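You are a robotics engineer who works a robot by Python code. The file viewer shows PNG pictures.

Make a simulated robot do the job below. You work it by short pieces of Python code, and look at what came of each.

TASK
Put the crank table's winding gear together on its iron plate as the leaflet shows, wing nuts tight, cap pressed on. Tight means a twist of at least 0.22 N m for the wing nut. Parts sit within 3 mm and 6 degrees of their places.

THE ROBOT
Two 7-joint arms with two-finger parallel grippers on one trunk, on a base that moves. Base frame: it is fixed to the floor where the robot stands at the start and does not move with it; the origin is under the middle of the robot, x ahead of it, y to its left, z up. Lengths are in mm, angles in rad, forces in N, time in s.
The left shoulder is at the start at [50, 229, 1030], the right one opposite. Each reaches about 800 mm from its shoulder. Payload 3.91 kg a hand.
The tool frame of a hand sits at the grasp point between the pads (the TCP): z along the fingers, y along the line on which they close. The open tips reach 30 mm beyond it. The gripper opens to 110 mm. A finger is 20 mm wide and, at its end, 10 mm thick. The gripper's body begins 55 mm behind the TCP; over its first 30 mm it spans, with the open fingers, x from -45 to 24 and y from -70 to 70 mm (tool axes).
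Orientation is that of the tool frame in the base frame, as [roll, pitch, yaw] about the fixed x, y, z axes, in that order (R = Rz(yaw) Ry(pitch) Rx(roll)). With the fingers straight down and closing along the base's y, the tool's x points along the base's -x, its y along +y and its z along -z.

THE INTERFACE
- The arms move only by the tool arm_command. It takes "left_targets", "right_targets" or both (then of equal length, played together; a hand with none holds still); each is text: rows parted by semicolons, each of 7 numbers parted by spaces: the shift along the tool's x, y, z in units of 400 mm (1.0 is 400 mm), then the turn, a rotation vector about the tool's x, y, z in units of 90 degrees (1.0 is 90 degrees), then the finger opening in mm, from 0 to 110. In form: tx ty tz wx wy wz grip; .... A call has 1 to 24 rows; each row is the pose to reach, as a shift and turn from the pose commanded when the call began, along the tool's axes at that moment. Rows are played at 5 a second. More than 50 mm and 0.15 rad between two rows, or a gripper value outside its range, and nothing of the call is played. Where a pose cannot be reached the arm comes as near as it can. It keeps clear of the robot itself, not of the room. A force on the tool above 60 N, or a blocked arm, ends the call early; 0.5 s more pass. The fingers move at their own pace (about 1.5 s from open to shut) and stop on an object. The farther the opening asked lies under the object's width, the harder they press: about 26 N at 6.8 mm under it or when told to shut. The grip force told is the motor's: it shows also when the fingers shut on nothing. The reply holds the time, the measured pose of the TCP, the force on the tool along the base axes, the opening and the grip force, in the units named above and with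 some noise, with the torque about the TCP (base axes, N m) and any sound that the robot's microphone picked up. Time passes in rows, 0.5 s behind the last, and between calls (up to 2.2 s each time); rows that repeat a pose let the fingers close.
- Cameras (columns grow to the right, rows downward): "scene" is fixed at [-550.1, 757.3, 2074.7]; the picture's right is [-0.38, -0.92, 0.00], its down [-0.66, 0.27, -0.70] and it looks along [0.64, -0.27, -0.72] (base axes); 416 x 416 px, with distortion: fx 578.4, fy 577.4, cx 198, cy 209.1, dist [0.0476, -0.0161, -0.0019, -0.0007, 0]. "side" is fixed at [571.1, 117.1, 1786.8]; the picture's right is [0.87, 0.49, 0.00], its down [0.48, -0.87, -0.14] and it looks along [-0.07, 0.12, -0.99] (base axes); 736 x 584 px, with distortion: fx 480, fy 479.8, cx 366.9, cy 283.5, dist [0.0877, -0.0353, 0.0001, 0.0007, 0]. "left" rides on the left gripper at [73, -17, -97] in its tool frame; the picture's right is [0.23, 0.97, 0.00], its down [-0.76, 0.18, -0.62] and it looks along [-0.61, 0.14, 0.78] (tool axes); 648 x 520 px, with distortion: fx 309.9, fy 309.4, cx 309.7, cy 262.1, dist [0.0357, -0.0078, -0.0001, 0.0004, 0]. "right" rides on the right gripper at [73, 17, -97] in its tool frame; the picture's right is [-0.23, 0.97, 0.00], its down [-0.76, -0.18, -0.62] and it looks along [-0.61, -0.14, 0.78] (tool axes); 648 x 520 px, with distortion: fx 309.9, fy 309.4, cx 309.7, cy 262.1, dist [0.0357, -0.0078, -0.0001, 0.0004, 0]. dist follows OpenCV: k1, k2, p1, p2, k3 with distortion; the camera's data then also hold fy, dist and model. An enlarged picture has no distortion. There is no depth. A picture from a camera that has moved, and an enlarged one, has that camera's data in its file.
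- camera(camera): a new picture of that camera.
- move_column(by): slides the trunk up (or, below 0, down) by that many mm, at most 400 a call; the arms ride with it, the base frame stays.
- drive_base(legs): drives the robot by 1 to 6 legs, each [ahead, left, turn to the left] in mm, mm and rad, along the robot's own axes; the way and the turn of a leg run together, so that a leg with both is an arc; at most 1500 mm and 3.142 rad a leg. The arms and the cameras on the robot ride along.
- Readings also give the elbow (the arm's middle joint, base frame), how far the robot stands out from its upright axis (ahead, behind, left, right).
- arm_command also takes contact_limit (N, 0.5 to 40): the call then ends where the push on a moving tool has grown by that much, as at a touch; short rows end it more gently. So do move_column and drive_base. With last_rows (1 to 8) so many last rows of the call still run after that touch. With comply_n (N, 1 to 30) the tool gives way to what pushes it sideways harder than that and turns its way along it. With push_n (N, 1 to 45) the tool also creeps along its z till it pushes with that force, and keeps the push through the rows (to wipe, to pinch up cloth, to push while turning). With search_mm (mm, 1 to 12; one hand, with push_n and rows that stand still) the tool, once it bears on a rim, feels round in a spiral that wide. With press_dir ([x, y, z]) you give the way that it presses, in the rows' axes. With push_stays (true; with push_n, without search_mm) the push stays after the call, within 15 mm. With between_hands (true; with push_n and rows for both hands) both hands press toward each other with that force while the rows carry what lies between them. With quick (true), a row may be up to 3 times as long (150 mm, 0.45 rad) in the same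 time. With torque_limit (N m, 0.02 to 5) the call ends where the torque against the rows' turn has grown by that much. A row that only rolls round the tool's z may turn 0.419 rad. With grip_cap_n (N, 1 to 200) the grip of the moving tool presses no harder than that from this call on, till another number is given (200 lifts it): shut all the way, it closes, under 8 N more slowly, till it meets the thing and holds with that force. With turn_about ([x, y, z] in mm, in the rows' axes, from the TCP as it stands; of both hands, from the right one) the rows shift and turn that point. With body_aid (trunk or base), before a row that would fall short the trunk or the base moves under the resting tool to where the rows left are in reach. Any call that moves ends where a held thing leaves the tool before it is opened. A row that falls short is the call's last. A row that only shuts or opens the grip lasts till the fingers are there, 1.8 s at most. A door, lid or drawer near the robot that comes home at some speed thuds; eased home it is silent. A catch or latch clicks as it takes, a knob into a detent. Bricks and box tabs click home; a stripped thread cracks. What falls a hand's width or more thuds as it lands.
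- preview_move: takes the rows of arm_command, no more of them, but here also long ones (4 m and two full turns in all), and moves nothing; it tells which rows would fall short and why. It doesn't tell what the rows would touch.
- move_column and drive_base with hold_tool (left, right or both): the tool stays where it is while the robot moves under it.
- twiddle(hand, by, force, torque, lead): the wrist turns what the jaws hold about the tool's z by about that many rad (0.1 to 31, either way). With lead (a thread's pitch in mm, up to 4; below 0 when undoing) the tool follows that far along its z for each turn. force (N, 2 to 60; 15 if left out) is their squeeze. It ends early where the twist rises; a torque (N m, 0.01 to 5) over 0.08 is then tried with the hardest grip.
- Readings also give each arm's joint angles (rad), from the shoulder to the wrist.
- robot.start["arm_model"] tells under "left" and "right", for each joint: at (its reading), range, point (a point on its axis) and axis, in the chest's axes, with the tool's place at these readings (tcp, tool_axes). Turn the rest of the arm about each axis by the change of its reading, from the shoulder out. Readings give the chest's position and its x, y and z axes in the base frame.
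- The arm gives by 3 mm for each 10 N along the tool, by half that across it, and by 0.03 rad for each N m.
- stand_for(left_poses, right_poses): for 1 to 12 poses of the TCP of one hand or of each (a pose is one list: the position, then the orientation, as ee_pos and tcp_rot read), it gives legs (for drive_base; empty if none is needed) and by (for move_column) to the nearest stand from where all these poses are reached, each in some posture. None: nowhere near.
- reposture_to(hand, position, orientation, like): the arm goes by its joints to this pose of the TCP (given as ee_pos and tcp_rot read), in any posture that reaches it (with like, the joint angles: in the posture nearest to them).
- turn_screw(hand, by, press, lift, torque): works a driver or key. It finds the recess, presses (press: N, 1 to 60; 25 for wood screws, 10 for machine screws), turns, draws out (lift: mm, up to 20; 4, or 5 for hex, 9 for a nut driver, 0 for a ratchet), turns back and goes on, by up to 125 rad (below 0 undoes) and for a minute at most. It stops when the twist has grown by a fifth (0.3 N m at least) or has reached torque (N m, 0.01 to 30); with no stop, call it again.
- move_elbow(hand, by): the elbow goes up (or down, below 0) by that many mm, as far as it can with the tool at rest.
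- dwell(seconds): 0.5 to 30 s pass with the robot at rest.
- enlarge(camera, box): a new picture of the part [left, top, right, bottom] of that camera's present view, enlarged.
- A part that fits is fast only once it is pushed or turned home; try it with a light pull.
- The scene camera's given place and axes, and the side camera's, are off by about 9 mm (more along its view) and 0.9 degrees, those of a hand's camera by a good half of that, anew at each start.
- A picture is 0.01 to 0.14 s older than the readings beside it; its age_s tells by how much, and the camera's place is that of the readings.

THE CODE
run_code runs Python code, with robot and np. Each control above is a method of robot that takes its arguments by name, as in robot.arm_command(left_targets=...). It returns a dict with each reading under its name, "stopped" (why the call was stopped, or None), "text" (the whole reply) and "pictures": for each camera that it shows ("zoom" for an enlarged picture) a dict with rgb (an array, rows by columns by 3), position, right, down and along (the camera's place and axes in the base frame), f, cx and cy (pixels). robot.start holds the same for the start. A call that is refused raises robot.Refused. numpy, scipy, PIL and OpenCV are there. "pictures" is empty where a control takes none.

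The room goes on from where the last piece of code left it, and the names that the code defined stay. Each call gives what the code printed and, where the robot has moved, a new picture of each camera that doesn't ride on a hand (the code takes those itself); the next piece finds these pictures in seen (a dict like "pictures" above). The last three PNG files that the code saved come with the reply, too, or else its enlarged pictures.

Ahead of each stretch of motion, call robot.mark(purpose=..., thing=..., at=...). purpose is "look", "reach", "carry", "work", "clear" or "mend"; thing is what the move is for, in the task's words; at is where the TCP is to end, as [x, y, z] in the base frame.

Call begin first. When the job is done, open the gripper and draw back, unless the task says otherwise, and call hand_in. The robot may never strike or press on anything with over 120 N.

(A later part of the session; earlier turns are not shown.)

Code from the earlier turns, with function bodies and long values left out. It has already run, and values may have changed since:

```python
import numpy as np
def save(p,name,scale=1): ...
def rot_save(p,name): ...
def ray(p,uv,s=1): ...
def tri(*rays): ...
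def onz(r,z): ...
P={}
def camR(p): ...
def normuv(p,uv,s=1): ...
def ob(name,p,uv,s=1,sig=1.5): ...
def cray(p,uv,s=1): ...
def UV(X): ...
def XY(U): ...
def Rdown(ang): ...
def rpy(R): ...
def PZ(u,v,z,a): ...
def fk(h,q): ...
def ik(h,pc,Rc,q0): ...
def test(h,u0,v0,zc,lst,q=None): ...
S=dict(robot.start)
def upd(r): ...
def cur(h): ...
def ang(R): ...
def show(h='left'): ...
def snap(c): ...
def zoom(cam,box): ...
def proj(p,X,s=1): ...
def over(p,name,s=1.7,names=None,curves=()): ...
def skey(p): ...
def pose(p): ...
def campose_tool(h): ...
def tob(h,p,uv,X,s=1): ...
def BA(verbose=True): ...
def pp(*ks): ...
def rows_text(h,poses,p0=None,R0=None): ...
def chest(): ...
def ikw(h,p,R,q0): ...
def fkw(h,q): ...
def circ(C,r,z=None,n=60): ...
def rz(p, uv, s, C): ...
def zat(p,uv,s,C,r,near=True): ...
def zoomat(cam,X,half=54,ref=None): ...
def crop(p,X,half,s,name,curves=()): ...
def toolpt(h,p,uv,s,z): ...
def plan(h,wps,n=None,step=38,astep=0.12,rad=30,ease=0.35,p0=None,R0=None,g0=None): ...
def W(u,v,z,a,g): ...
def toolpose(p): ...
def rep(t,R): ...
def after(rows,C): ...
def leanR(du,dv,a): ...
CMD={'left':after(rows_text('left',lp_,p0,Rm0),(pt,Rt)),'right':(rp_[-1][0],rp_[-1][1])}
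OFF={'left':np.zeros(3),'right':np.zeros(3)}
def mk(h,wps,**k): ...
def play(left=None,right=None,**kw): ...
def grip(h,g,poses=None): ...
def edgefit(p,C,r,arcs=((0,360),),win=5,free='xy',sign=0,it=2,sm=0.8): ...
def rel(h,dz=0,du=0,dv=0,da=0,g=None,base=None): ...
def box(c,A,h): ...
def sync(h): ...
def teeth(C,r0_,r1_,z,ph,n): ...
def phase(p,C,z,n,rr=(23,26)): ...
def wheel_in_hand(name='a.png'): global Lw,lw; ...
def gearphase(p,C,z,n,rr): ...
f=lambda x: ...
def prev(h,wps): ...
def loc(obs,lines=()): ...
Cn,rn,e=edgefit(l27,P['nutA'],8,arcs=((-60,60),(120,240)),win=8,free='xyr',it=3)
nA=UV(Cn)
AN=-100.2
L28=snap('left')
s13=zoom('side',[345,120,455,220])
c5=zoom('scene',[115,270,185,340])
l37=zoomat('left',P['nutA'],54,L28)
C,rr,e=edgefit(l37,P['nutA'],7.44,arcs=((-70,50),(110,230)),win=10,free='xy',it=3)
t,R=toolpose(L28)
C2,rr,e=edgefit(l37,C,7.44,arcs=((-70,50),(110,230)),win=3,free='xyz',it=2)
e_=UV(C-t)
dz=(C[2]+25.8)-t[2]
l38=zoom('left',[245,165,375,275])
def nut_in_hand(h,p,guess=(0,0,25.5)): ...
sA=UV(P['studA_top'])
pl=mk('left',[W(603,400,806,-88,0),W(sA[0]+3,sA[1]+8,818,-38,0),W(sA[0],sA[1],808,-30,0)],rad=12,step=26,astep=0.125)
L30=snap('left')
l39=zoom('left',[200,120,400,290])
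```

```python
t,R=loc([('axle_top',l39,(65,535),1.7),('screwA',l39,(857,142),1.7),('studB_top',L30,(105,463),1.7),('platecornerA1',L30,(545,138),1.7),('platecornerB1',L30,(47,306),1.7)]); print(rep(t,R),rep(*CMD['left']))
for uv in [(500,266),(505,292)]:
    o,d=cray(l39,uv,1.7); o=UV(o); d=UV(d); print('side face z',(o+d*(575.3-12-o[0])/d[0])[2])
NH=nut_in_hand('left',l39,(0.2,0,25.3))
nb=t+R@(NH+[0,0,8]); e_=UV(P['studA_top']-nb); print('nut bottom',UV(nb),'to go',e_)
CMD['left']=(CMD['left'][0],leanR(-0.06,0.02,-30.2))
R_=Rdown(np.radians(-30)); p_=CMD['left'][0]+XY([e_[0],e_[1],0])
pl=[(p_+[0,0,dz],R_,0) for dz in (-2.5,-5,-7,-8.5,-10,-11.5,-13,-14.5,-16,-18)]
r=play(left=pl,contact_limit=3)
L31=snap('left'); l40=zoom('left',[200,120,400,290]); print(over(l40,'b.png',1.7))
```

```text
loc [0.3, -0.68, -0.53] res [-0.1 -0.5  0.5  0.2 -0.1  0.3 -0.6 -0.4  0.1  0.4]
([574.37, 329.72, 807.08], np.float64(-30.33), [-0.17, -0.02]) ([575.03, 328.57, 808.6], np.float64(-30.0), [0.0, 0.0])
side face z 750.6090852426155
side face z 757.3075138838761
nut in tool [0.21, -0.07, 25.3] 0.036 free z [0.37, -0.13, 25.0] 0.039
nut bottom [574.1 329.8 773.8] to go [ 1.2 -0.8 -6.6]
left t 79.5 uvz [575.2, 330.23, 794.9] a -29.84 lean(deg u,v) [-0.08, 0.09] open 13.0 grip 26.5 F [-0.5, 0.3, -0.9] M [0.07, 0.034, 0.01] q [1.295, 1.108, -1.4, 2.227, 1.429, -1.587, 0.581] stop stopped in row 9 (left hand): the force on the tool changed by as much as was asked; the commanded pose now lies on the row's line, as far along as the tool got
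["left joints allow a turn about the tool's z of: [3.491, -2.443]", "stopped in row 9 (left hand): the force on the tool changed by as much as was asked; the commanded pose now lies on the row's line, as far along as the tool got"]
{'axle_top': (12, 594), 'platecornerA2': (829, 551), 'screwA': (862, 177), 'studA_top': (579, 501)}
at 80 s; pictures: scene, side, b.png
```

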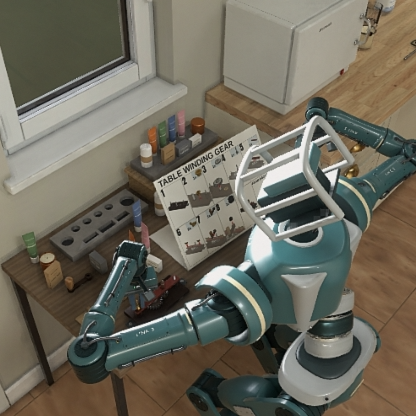

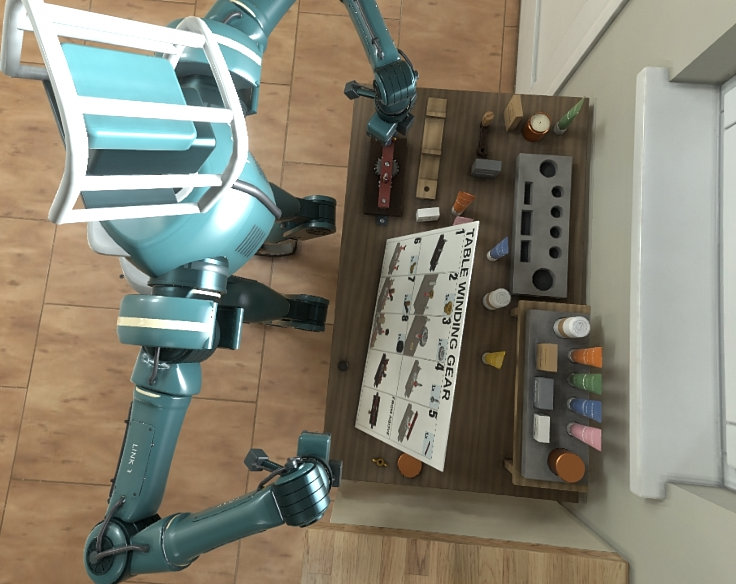

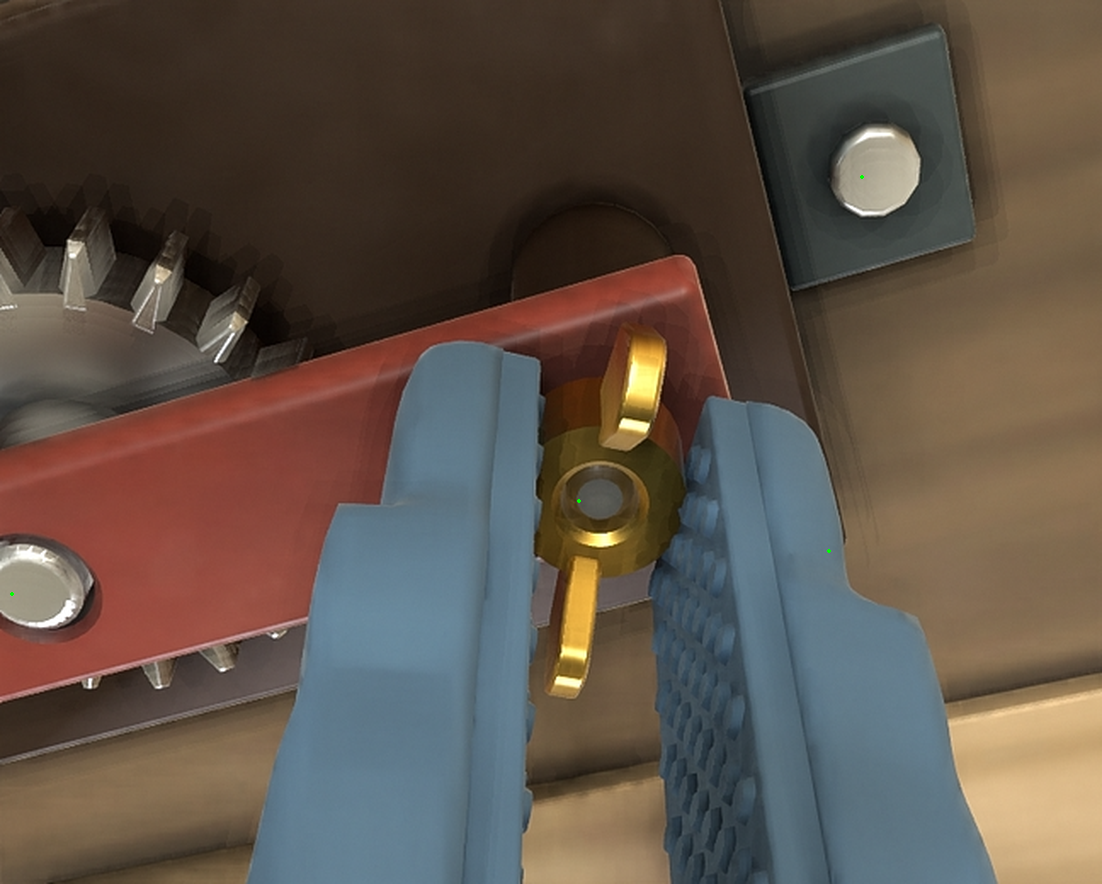

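```python
t,R=loc([('studA_top',l40,(599,497),1.7),('screwA',l40,(877,170),1.7),('axle_top',l40,(32,590),1.7)]); print(rep(t,R),rep(*CMD['left']))
NH=nut_in_hand('left',l40,(0.3,0,25.2)); print('nut top',UV(t+R@NH))
CMD['left']=(np.r_[CMD['left'][0][:2],t[2]+1.2],CMD['left'][1])
robot.mark(purpose='work',thing='wing nut',at=[float(x) for x in XY([sA[0],sA[1],789])])
FR=np.cumsum([.75,1,1,1,1,1,1,1]); FR/=FR[-1]
def roll(h,da,base=None,g=None): return [rel(h,da=da*f,base=base,g=g) for f in FR]
b_=rel('left',-1.6)
r=play(left=[b_]+roll('left',-180,base=b_[:2]),torque_limit=0.3)
L32=snap('left'); l41=zoom('left',[200,120,400,290]); print(over(l41,'b.png',1.7))
```

```text
loc [-1.67, 0.43, -0.13] res [-0.2 -0.6  0.5  1.3 -0.7 -0.3]
([575.45, 328.98, 794.17], np.float64(-29.93), [-0.13, 0.06]) ([576.2, 327.78, 790.6], np.float64(-30.0), [0.0, 0.0])
nut in tool [0.36, -0.12, 25.2] 0.03 free z [0.4, -0.13, 25.12] 0.031
nut top [575.  329.1 769. ]
left t 82.0 uvz [574.35, 329.08, 794.3] a 149.79 lean(deg u,v) [0.14, 0.02] open 13.0 grip 26.1 F [-0.7, 2.7, 3.3] M [0.094, 0.111, 0.06] q [1.403, 1.119, -1.522, 2.232, 1.45, -1.534, -2.56] stop None
["left joints allow a turn about the tool's z of: [0.349, -5.585]"]
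{'platecornerA1': (545, 614), 'screwA': (323, 322), 'studA_top': (601, 480)}
at 82 s; pictures: scene, side, b.png
```

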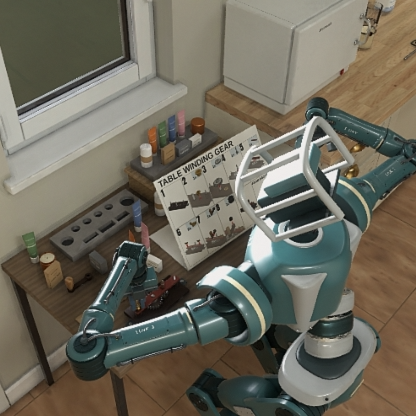

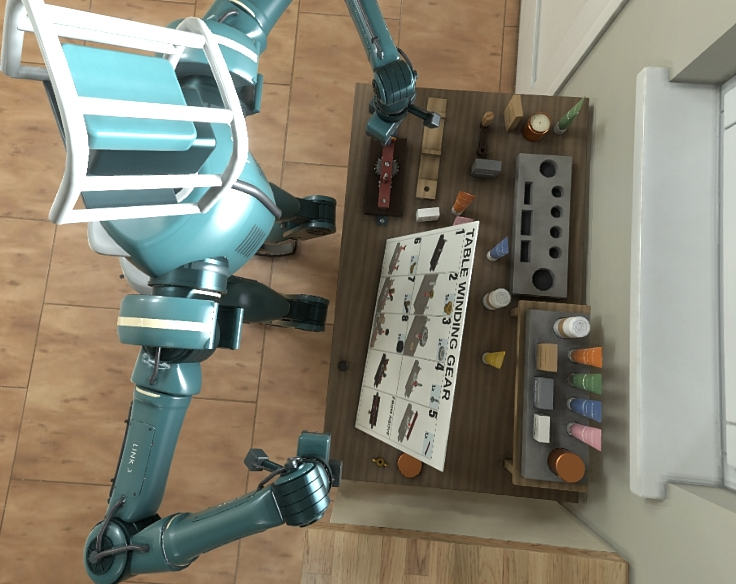

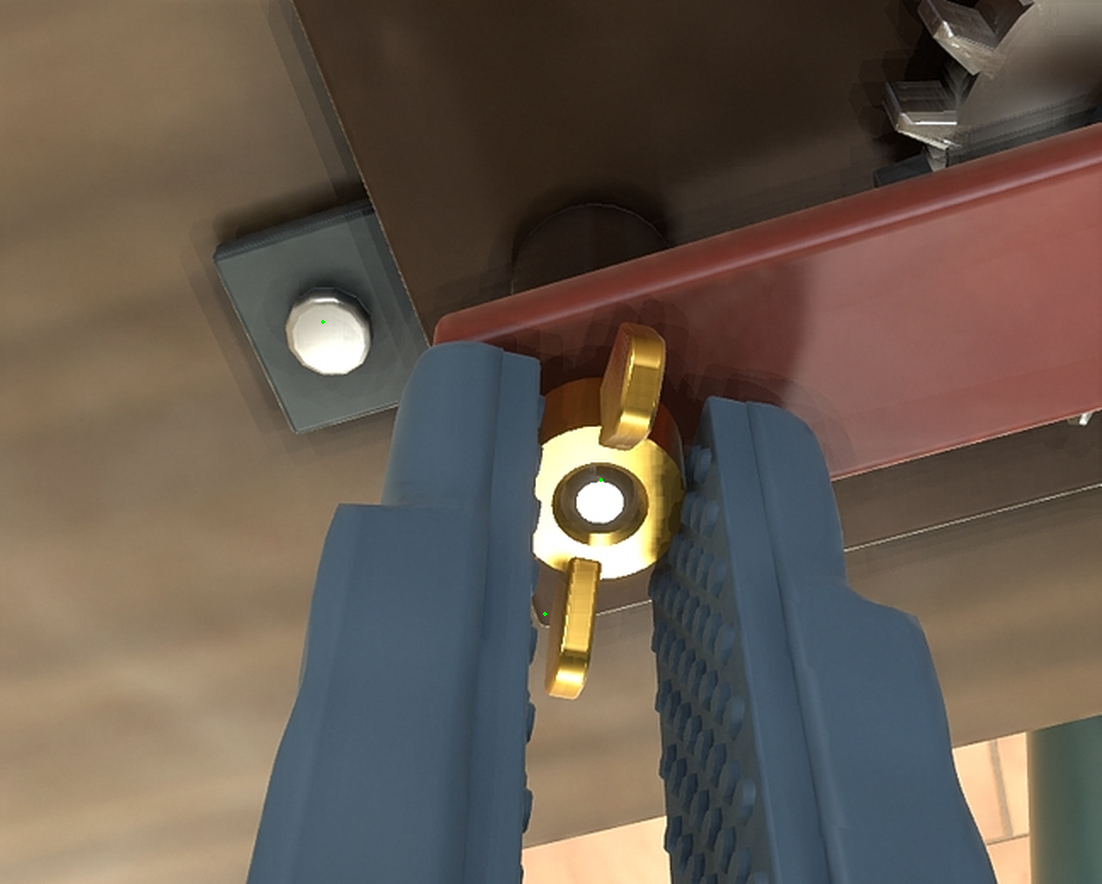

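```python
def nut_height(h,p,stud_uv,s,stud):
    t,R=loc([(stud,p,stud_uv,s)]); a0=ang(R)
    arcs=((a0-45,a0-15),(a0+15,a0+50),(a0+130,a0+165),(a0+195,a0+225))
    C,rr,e=edgefit(p,t+R@np.array([0.2,0,25.6]),7.44,arcs=arcs,win=12,free='xy',it=3)
    o,d=cray(p,proj(p,C)); o2,d2=cray(p,stud_uv,s); Sx=onz((o2,d2),P[stud][2])
    k=-((o[:2]-Sx[:2])@d[:2])/(d[:2]@d[:2]); z=(o+k*d)[2]; print('nut top z',round(z,2),'tool z',round(t[2],2),'fit',round(e,3)); return z
nut_height('left',l40,(599,497),1.7,'studA_top'); nut_height('left',l41,(599.5,502),1.7,'studA_top')
def stroke(h,dz=0.0,du=0,dv=0,gopen=41,tl=0.12):
    o_=rel(h,g=gopen); b_=rel(h,dz,du,dv,g=gopen)
    back=roll(h,180,base=b_[:2],g=gopen); e_=back[-1]
    play(**{h:[o_,b_]+back+[(e_[0],e_[1],0)]} if (dz or du or dv) else {h:[o_]+back+[(e_[0],e_[1],0)]})
    return play(**{h:roll(h,-180)},torque_limit=tl)
r=stroke('left',0.3,0,0.3)
L33=snap('left'); l42=zoom('left',[200,120,400,290]); over(l42,'a.png',1.7,names=[])
if not r['stopped']:
    r=stroke('left',-0.5)
    L34=snap('left'); l43=zoom('left',[200,120,400,290]); over(l43,'b.png',1.7,names=[])
```

```text
loc [-1.64, 0.3, 0.06] res [-0.4  0.1]
nut top z 768.35 tool z 793.93 fit 0.036
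loc [0.1, -1.73, -0.25] res [ 0.  -0.4]
nut top z 767.59 tool z 791.85 fit 0.049
left t 85.9 uvz [574.93, 329.14, 791.7] a -29.9 lean(deg u,v) [0.1, 0.05] open 13.1 grip 25.4 F [-0.1, -0.3, 0.1] M [-0.026, -0.01, 0.04] q [1.325, 1.11, -1.438, 2.229, 1.428, -1.567, 0.585] stop None
["left joints allow a turn about the tool's z of: [3.491, -2.443]"]
left t 87.9 uvz [575.2, 330.23, 793.0] a 149.96 lean(deg u,v) [-0.35, -0.03] open 13.0 grip 26.0 F [-4.8, 1.5, -0.6] M [0.133, 0.148, 0.05] q [1.354, 1.114, -1.484, 2.229, 1.433, -1.546, -2.559] stop None
["left joints allow a turn about the tool's z of: [0.349, -5.585]"]
left t 91.9 uvz [575.23, 329.34, 793.1] a -29.96 lean(deg u,v) [0.18, -0.14] open 13.1 grip 26.7 F [0.3, 0.4, -0.2] M [-0.019, 0.031, 0.05] q [1.283, 1.11, -1.401, 2.229, 1.414, -1.576, 0.581] stop None
["left joints allow a turn about the tool's z of: [3.491, -2.443]"]
left t 94.0 uvz [575.25, 331.3, 793.4] a 149.56 lean(deg u,v) [-0.25, -0.09] open 13.0 grip 26.3 F [-3.1, -0.1, 0.8] M [0.114, 0.058, 0.03] q [1.351, 1.115, -1.475, 2.227, 1.436, -1.548, -2.569] stop None
["left joints allow a turn about the tool's z of: [0.349, -5.585]"]
at 94 s; pictures: scene, side, a.png, b.png
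```

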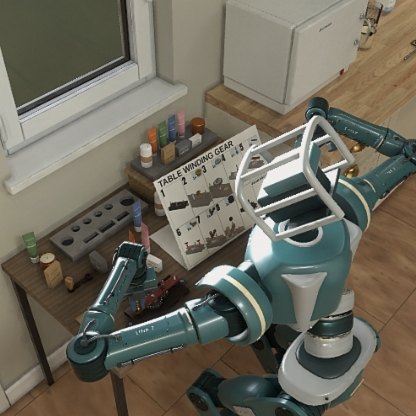

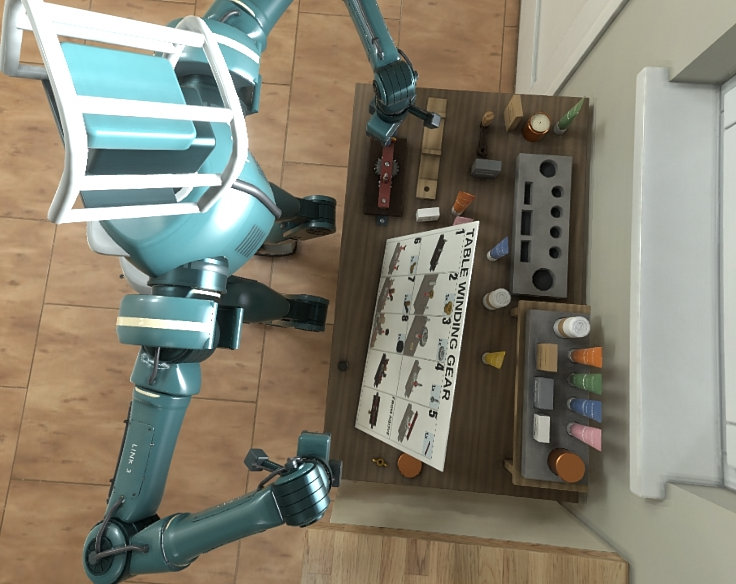

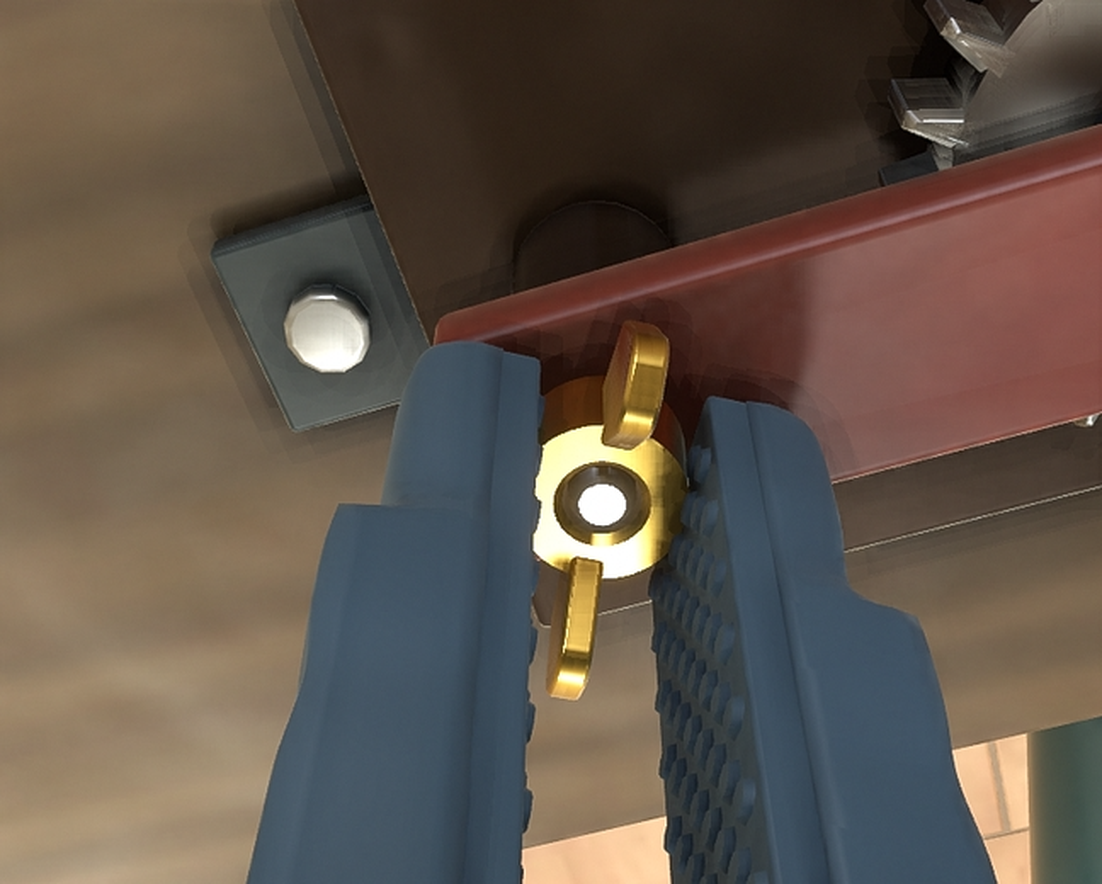

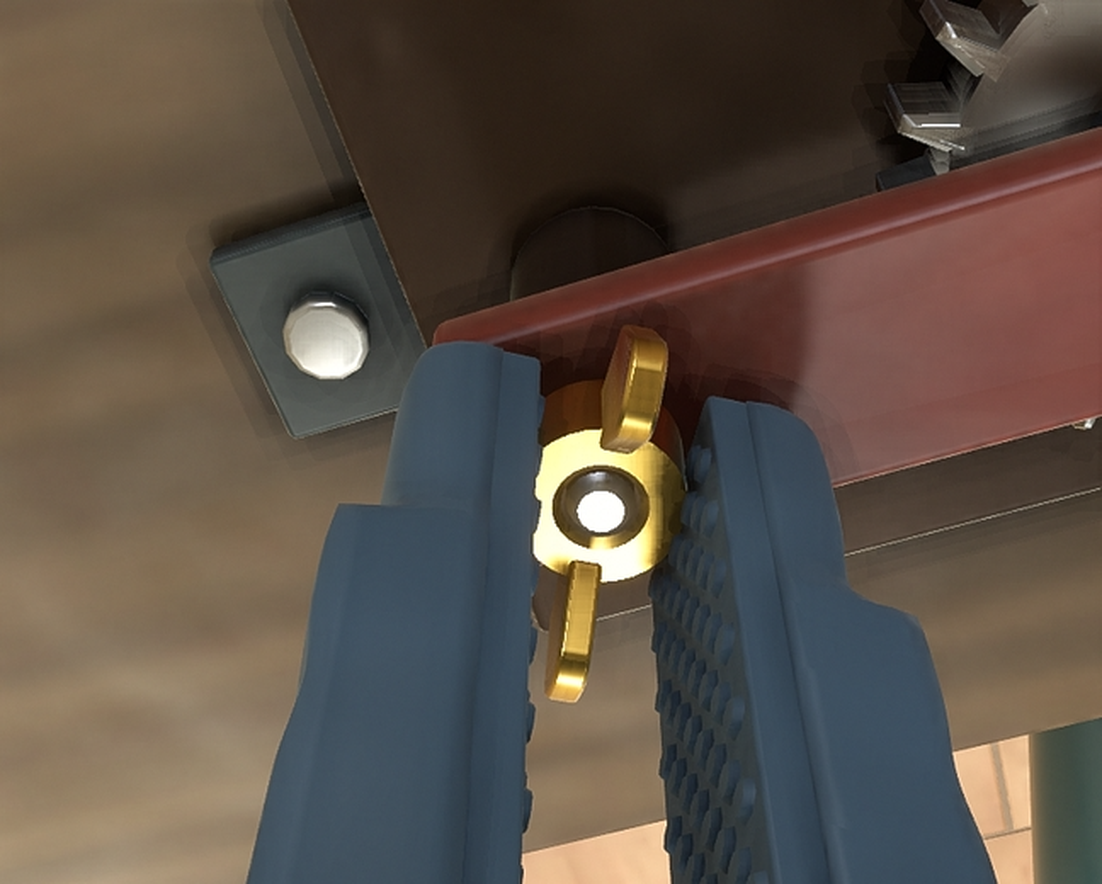

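```python
def bright_centre(p,X,rad=22):
    u,v=proj(p,X); img=p['rgb'].astype(float); m=(img.min(2)>235); yy,xx=np.mgrid[:m.shape[0],:m.shape[1]]
    m&=((xx-u)**2+(yy-v)**2<rad**2); return np.array([xx[m].mean(),yy[m].mean()]),m.sum()
for p,uv in ((l41,(599.5,502)),(l42,(602,505)),(l43,(600.5,512))):
    loc([('studA_top',p,uv,1.7)]); c,n=bright_centre(p,P['studA_top'],17); print(c*1.7+0.35,n); nut_height('left',p,tuple(c),1,'studA_top')
print('hub height',zat(l37,(450,198),1.4,C,7.44),C[2])
```

```text
loc [0.1, -1.73, -0.25] res [ 0.  -0.4]
[599.  501.8] 502
loc [0.13, -1.63, -0.23] res [ 0.  -0.5]
nut top z 767.62 tool z 791.9 fit 0.049
loc [0.15, -1.49, -0.21] res [ 0.  -0.3]
[601.7 504.5] 511
loc [0.17, -1.39, -0.2] res [ 0.1 -0.5]
nut top z 767.18 tool z 791.32 fit 0.073
loc [0.65, -1.49, -0.21] res [ 0.1 -0.3]
[600.4 511. ] 504
loc [0.63, -1.35, -0.19] res [ 0.2 -0.5]
nut top z 766.66 tool z 791.58 fit 0.06
hub height 708.45 717.3557030286047
at 94 s; pictures: none, as the robot has not moved
```

```python
for i in range(4):
    r=stroke('left',-0.45,-0.15 if i<2 else 0,0)
    if r['stopped']: break
L35=snap('left'); l44=zoom('left',[200,120,400,290]); over(l44,'a.png',1.7,names=[])
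```

```text
left t 97.5 uvz [575.07, 330.18, 792.1] a -29.84 lean(deg u,v) [0.27, 0.01] open 13.1 grip 26.2 F [1.2, -0.3, 0.1] M [0.046, -0.021, 0.04] q [1.265, 1.107, -1.384, 2.229, 1.407, -1.583, 0.581] stop None
["left joints allow a turn about the tool's z of: [3.491, -2.443]"]
left t 99.6 uvz [575.33, 331.49, 792.3] a 149.91 lean(deg u,v) [-0.22, 0.09] open 13.0 grip 25.8 F [-2.9, 3.4, 0.1] M [0.137, 0.157, 0.04] q [1.346, 1.114, -1.477, 2.227, 1.429, -1.548, -2.562] stop None
["left joints allow a turn about the tool's z of: [0.349, -5.585]"]
left t 103.5 uvz [575.75, 329.98, 791.6] a -29.96 lean(deg u,v) [0.41, 0.13] open 13.1 grip 26.2 F [0.8, -0.0, 0.4] M [0.055, -0.025, 0.04] q [1.227, 1.105, -1.349, 2.229, 1.393, -1.593, 0.578] stop None
["left joints allow a turn about the tool's z of: [3.491, -2.443]"]
left t 105.6 uvz [575.32, 331.71, 791.1] a 149.62 lean(deg u,v) [0.02, 0.03] open 13.0 grip 26.1 F [-2.3, 3.7, -0.2] M [0.153, 0.095, 0.01] q [1.354, 1.114, -1.482, 2.229, 1.431, -1.546, -2.562] stop None
["left joints allow a turn about the tool's z of: [0.349, -5.585]"]
left t 109.5 uvz [574.79, 329.32, 792.0] a -30.01 lean(deg u,v) [0.21, 0.25] open 13.1 grip 25.8 F [0.2, 0.4, 0.2] M [0.028, -0.035, 0.03] q [1.241, 1.101, -1.353, 2.229, 1.401, -1.6, 0.581] stop None
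["left joints allow a turn about the tool's z of: [3.491, -2.443]"]
left t 111.6 uvz [574.75, 329.23, 791.2] a 149.68 lean(deg u,v) [-0.33, -0.11] open 13.0 grip 26.2 F [-4.5, 1.7, 1.1] M [0.124, 0.152, -0.01] q [1.365, 1.115, -1.487, 2.229, 1.443, -1.548, -2.566] stop None
["left joints allow a turn about the tool's z of: [0.349, -5.585]"]
left t 115.5 uvz [575.34, 330.06, 791.4] a -30.07 lean(deg u,v) [0.26, 0.22] open 13.1 grip 26.1 F [1.5, 1.8, 0.8] M [0.059, -0.016, 0.01] q [1.246, 1.103, -1.36, 2.231, 1.401, -1.595, 0.581] stop None
["left joints allow a turn about the tool's z of: [3.491, -2.443]"]
left t 117.8 uvz [574.22, 330.01, 791.5] a 149.96 lean(deg u,v) [-0.19, 0.01] open 13.0 grip 25.7 F [-3.2, 3.6, 0.6] M [0.17, 0.109, 0.05] q [1.358, 1.114, -1.477, 2.227, 1.44, -1.553, -2.56] stop None
["left joints allow a turn about the tool's z of: [0.349, -5.585]"]
at 118 s; pictures: scene, side, a.png
```

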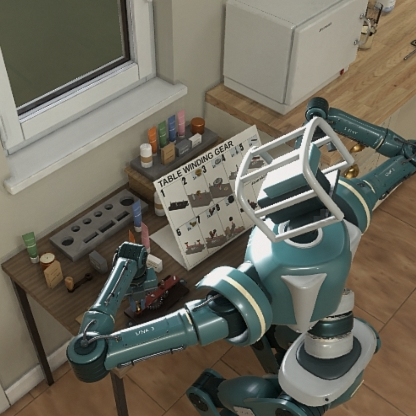

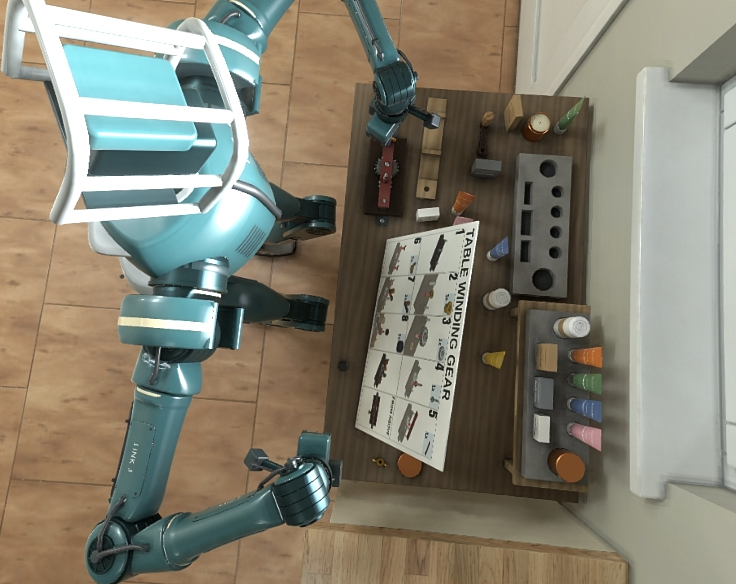

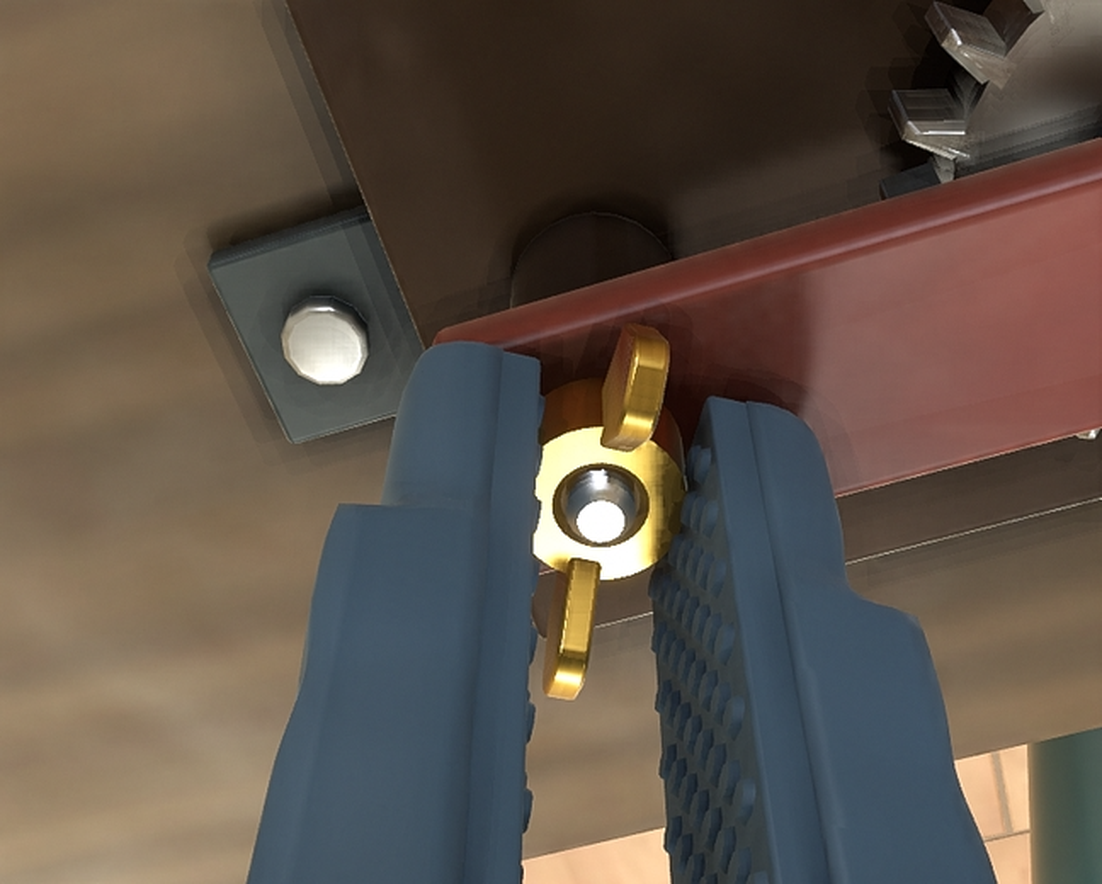

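```python
def regrip(h,dz=0.0,gopen=41,back=180):
    o_=rel(h,g=gopen); b_=rel(h,dz,g=gopen); bk=roll(h,back,base=b_[:2],g=gopen); e_=bk[-1]
    return play(**{h:[o_]+([b_] if dz else [])+bk+[(e_[0],e_[1],0)]})
def slow(h,da=-180,n=15,tl=0.15):
    return play(**{h:[rel(h,da=da*(i+1)/n) for i in range(n)]},torque_limit=tl)
for i in range(3):
    regrip('left',-0.3 if i<2 else 0); r=slow('left')
    if r['stopped'] or abs(S['left_moment'][2])>0.12: break
L36=snap('left'); l45=zoom('left',[200,120,400,290]); over(l45,'a.png',1.7,names=[])
```

```text
left t 121.7 uvz [575.22, 329.56, 791.2] a -30.13 lean(deg u,v) [0.17, -0.06] open 13.0 grip 25.8 F [0.2, 0.5, -0.1] M [0.027, -0.012, 0.02] q [1.272, 1.108, -1.374, 2.231, 1.421, -1.593, 0.578] stop None
["left joints allow a turn about the tool's z of: [3.491, -2.443]"]
left t 125.2 uvz [574.93, 330.35, 790.7] a 149.96 lean(deg u,v) [-0.28, 0.2] open 13.0 grip 25.9 F [-3.3, 3.8, -0.7] M [0.126, 0.108, 0.06] q [1.354, 1.112, -1.47, 2.227, 1.442, -1.56, -2.559] stop None
["left joints allow a turn about the tool's z of: [0.349, -5.585]"]
left t 129.1 uvz [574.98, 330.22, 789.7] a -30.01 lean(deg u,v) [0.27, 0.01] open 13.1 grip 25.8 F [-0.5, 0.6, 0.3] M [-0.05, 0.012, 0.04] q [1.241, 1.105, -1.344, 2.231, 1.407, -1.604, 0.579] stop None
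["left joints allow a turn about the tool's z of: [3.491, -2.443]"]
left t 130.4 uvz [574.98, 330.0, 789.7] a -57.11 lean(deg u,v) [0.25, -0.11] open 13.0 grip 26.0 F [-0.1, 0.4, 0.0] M [-0.025, 0.066, -0.07] q [1.279, 1.11, -1.381, 2.232, 1.424, -1.59, 0.106] stop stopped in row 3 (left hand): the torque grew by the amount asked; the commanded pose is now the measured one
["left joints allow a turn about the tool's z of: [3.142, -2.793]", 'stopped in row 3 (left hand): the torque grew by the amount asked; the commanded pose is now the measured one']
at 130 s; pictures: scene, side, a.png
```

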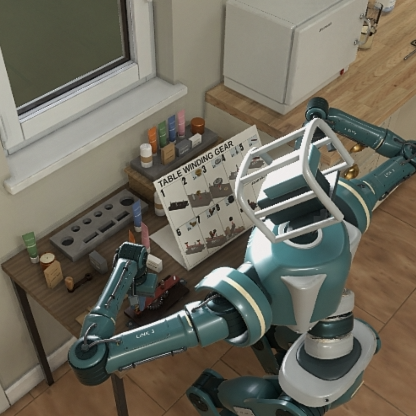

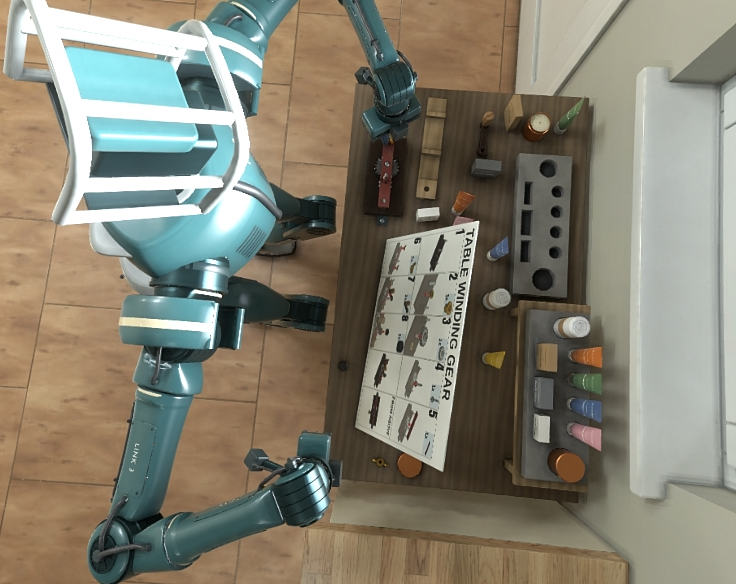

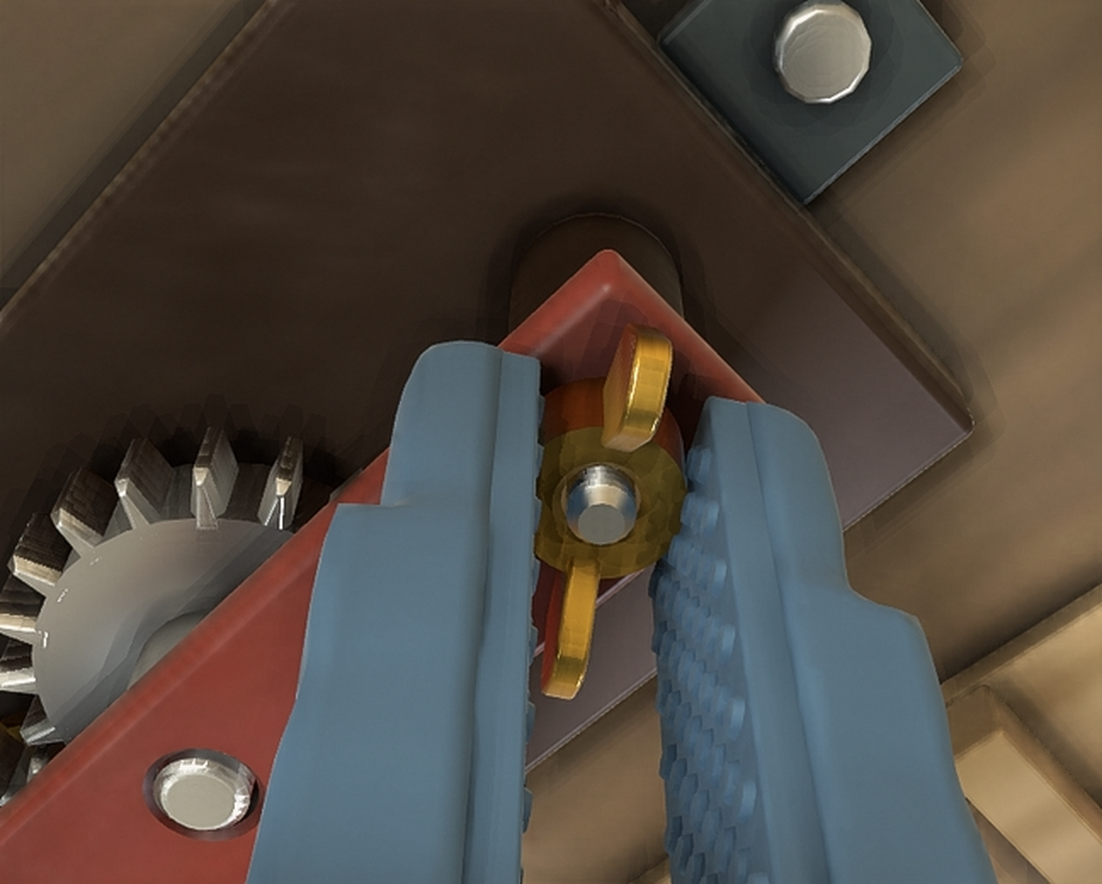

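```python
def resync(h):
    p,R=cur(h); CMD[h]=(p,R)
resync('left')
def tighten(h,step=2.5,goal=0.30,nmax=8):
    for i in range(nmax):
        e_=rel(h,da=-step); r=play(**{h:[e_,e_,e_]})
        if S[h+'_moment'][2]>=goal or r['stopped'] or 'sound' in r['text'] or 'crack' in r['text']: break
tighten('left',nmax=4)
L37=snap('left'); l46=zoom('left',[200,120,400,290]); over(l46,'a.png',1.7,names=[])
```

```text
left t 131.1 uvz [574.98, 330.0, 789.7] a -59.18 lean(deg u,v) [0.26, -0.04] open 13.0 grip 26.3 F [0.6, -0.3, 0.3] M [0.0, 0.0, 0.16] q [1.279, 1.11, -1.381, 2.232, 1.424, -1.588, 0.07] stop None
["left joints allow a turn about the tool's z of: [2.967, -2.967]"]
left t 131.8 uvz [574.98, 330.0, 789.6] a -61.58 lean(deg u,v) [0.11, -0.27] open 13.1 grip 26.2 F [0.2, -0.5, -1.4] M [-0.055, 0.047, 0.2] q [1.279, 1.11, -1.381, 2.232, 1.426, -1.588, 0.026] stop None
["left joints allow a turn about the tool's z of: [2.967, -2.967]"]
left t 132.5 uvz [574.98, 330.0, 789.6] a -64.1 lean(deg u,v) [0.09, -0.27] open 13.1 grip 26.6 F [-0.2, -0.5, 0.2] M [-0.008, -0.018, 0.18] q [1.279, 1.11, -1.381, 2.231, 1.426, -1.588, -0.016] stop None
["left joints allow a turn about the tool's z of: [2.967, -2.967]"]
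left t 133.2 uvz [574.94, 329.91, 789.6] a -66.57 lean(deg u,v) [0.09, -0.27] open 13.1 grip 26.1 F [-0.1, -0.8, 0.1] M [0.009, -0.004, 0.18] q [1.279, 1.11, -1.381, 2.231, 1.426, -1.588, -0.059] stop None
["left joints allow a turn about the tool's z of: [2.793, -2.967]"]
at 133 s; pictures: scene, side, a.png
```

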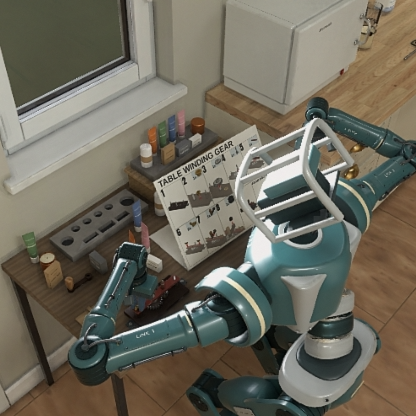

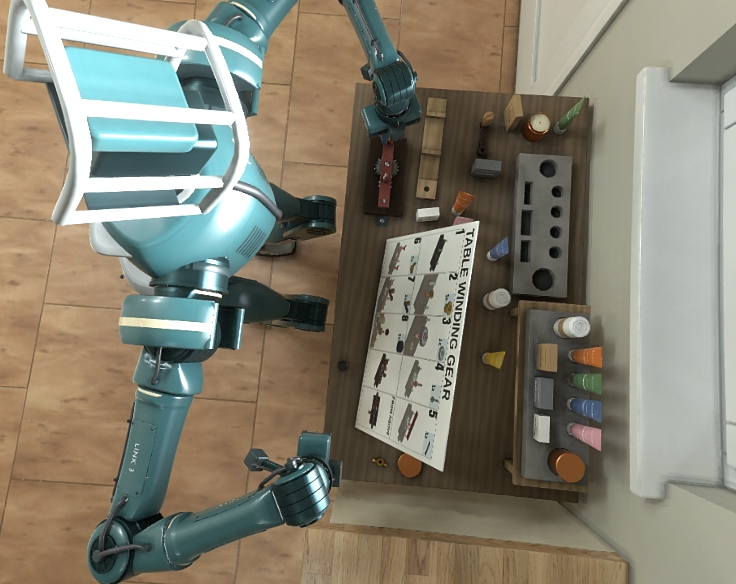

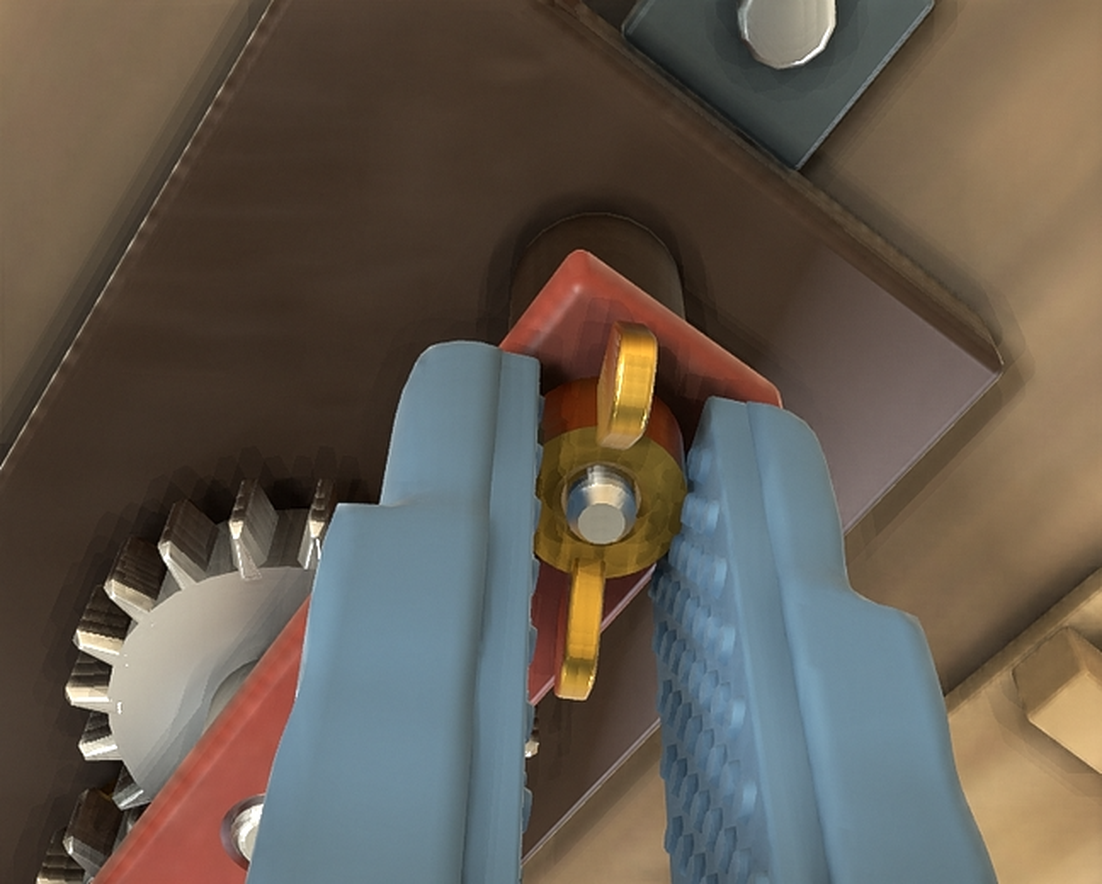

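```python
e_=[rel('left',da=-x) for x in (4,8,12,15,15,15)]
r=play(left=e_)
if S['left_moment'][2]<0.3: tighten('left',step=3,nmax=6)
L38=snap('left'); l47=zoom('left',[200,120,400,290]); over(l47,'a.png',1.7,names=[])
```

```text
left t 134.5 uvz [574.76, 329.99, 789.6] a -81.81 lean(deg u,v) [0.08, -0.34] open 13.8 grip 25.8 F [-0.5, -0.6, -1.1] M [-0.022, -0.001, 0.15] q [1.279, 1.11, -1.379, 2.231, 1.428, -1.588, -0.328] stop None
["left joints allow a turn about the tool's z of: [2.618, -3.316]"]
left t 135.2 uvz [574.76, 329.99, 789.6] a -84.73 lean(deg u,v) [0.06, -0.28] open 13.9 grip 26.0 F [-0.4, -0.1, 0.0] M [0.03, 0.041, 0.14] q [1.279, 1.11, -1.379, 2.231, 1.429, -1.588, -0.379] stop None
["left joints allow a turn about the tool's z of: [2.618, -3.316]"]
left t 135.9 uvz [574.76, 329.99, 789.6] a -87.6 lean(deg u,v) [0.05, -0.28] open 13.7 grip 25.9 F [-0.6, 0.9, 0.7] M [-0.059, 0.016, 0.11] q [1.279, 1.11, -1.379, 2.231, 1.429, -1.588, -0.428] stop None
["left joints allow a turn about the tool's z of: [2.443, -3.316]"]
left t 136.6 uvz [574.67, 330.03, 789.6] a -90.69 lean(deg u,v) [-0.04, -0.29] open 13.8 grip 26.0 F [-0.2, -0.5, -0.1] M [0.022, 0.001, 0.11] q [1.279, 1.11, -1.379, 2.231, 1.429, -1.588, -0.483] stop None
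["left joints allow a turn about the tool's z of: [2.443, -3.491]"]
left t 137.3 uvz [574.67, 330.03, 789.6] a -93.55 lean(deg u,v) [0.02, -0.23] open 13.8 grip 26.1 F [0.0, 0.8, -0.1] M [0.031, -0.003, 0.08] q [1.279, 1.11, -1.379, 2.231, 1.429, -1.588, -0.532] stop None
["left joints allow a turn about the tool's z of: [2.443, -3.491]"]
left t 138.0 uvz [574.67, 330.03, 789.6] a -96.94 lean(deg u,v) [-0.07, -0.28] open 13.8 grip 26.5 F [0.2, 0.5, -0.2] M [0.017, 0.014, 0.12] q [1.279, 1.11, -1.379, 2.229, 1.429, -1.588, -0.59] stop None
["left joints allow a turn about the tool's z of: [2.269, -3.491]"]
left t 138.7 uvz [574.62, 330.16, 789.6] a -99.63 lean(deg u,v) [-0.08, -0.28] open 13.8 grip 26.1 F [-0.4, 0.1, 0.1] M [0.017, 0.014, 0.13] q [1.279, 1.11, -1.379, 2.229, 1.431, -1.59, -0.639] stop None
["left joints allow a turn about the tool's z of: [2.269, -3.665]"]
at 139 s; pictures: scene, side, a.png
```

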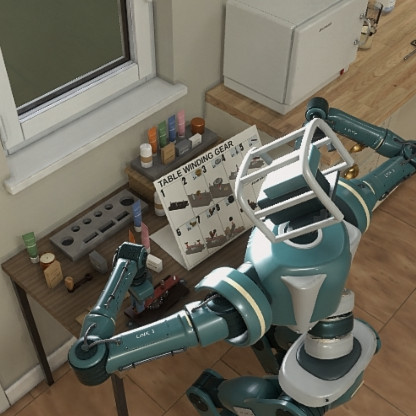

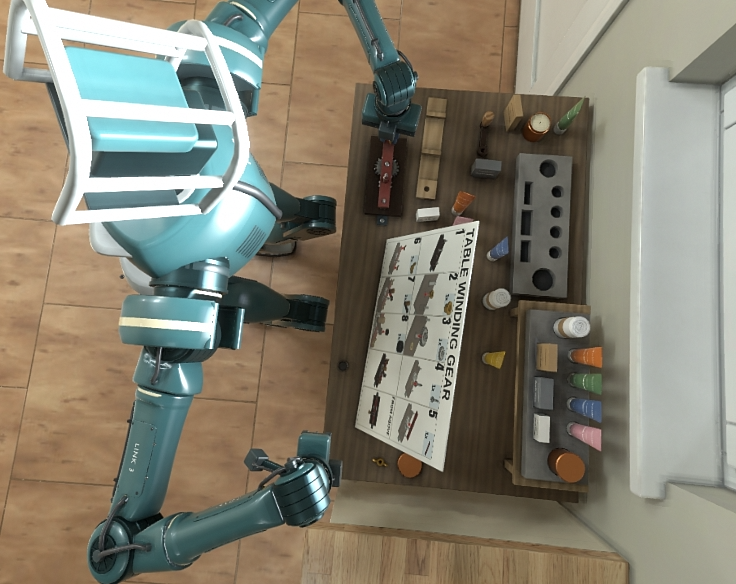

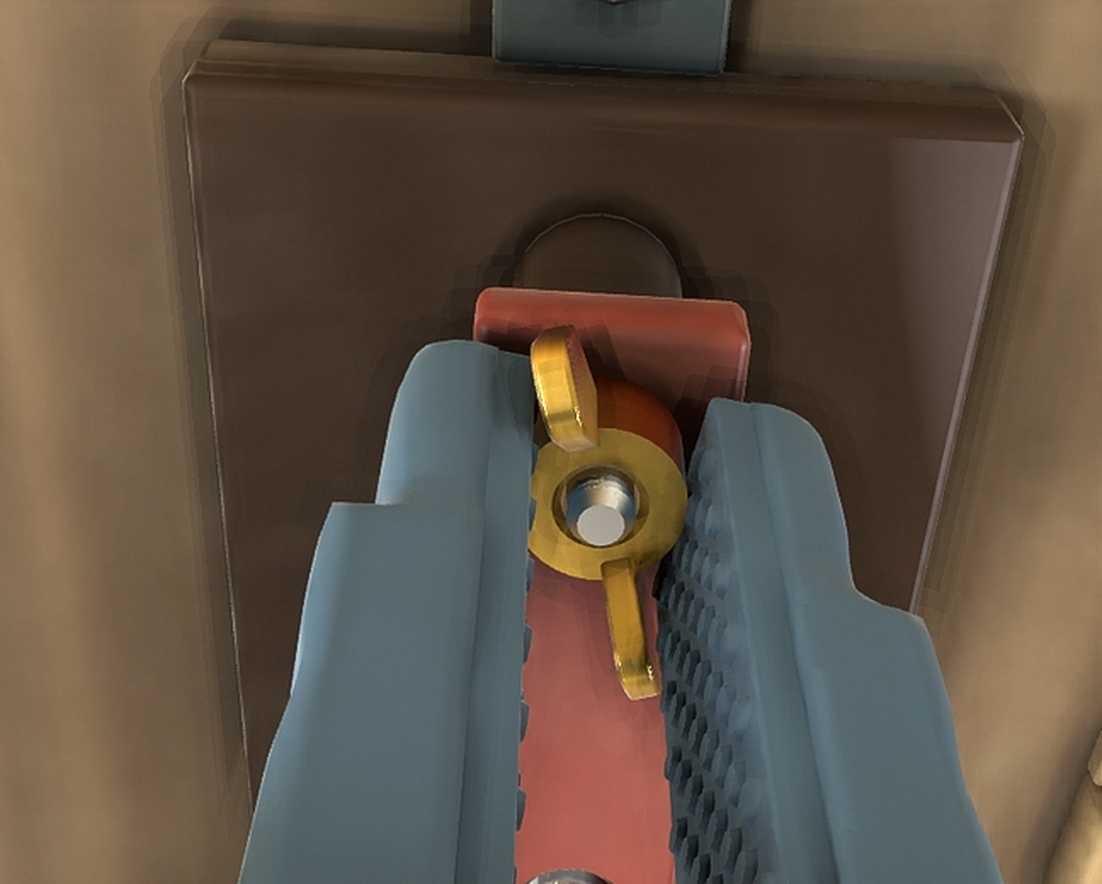

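```python
tighten('left',step=3,nmax=7)
L39=snap('left'); l48=zoom('left',[200,120,400,290]); over(l48,'a.png',1.7,names=[])
```

```text
left t 139.4 uvz [574.66, 330.25, 789.6] a -102.38 lean(deg u,v) [-0.16, -0.32] open 13.8 grip 26.3 F [-0.0, 0.4, 0.6] M [-0.018, 0.008, 0.2] q [1.279, 1.11, -1.379, 2.229, 1.431, -1.59, -0.689] stop None
["left joints allow a turn about the tool's z of: [2.269, -3.665]"]
left t 140.1 uvz [574.66, 330.25, 789.6] a -105.47 lean(deg u,v) [-0.12, -0.32] open 13.8 grip 26.0 F [0.8, 0.8, 1.1] M [0.016, 0.059, 0.21] q [1.279, 1.11, -1.379, 2.229, 1.431, -1.59, -0.744] stop None
["left joints allow a turn about the tool's z of: [2.269, -3.665]"]
left t 140.8 uvz [574.66, 330.25, 789.6] a -108.68 lean(deg u,v) [-0.11, -0.21] open 13.8 grip 25.9 F [0.3, 0.1, 1.2] M [-0.022, -0.023, 0.2] q [1.279, 1.11, -1.379, 2.227, 1.433, -1.59, -0.798] stop None
["left joints allow a turn about the tool's z of: [2.094, -3.84]"]
left t 141.5 uvz [574.66, 330.25, 789.6] a -111.37 lean(deg u,v) [-0.25, -0.39] open 13.8 grip 25.7 F [-1.2, -0.4, -0.2] M [0.004, 0.009, 0.16] q [1.279, 1.11, -1.379, 2.227, 1.433, -1.59, -0.845] stop None
["left joints allow a turn about the tool's z of: [2.094, -3.84]"]
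left t 142.2 uvz [574.66, 330.25, 789.6] a -114.35 lean(deg u,v) [-0.41, -0.26] open 13.8 grip 26.2 F [-0.8, 1.4, -0.5] M [0.006, -0.036, 0.2] q [1.309, 1.112, -1.414, 2.227, 1.438, -1.578, -0.897] stop None
["left joints allow a turn about the tool's z of: [2.094, -3.84]"]
left t 142.9 uvz [574.7, 330.34, 789.6] a -117.39 lean(deg u,v) [-0.32, -0.29] open 14.0 grip 26.1 F [-1.8, 1.1, 0.9] M [0.11, 0.17, 0.3] q [1.309, 1.112, -1.412, 2.227, 1.438, -1.576, -0.949] stop None
["left joints allow a turn about the tool's z of: [1.92, -3.84]"]
at 143 s; pictures: scene, side, a.png
```

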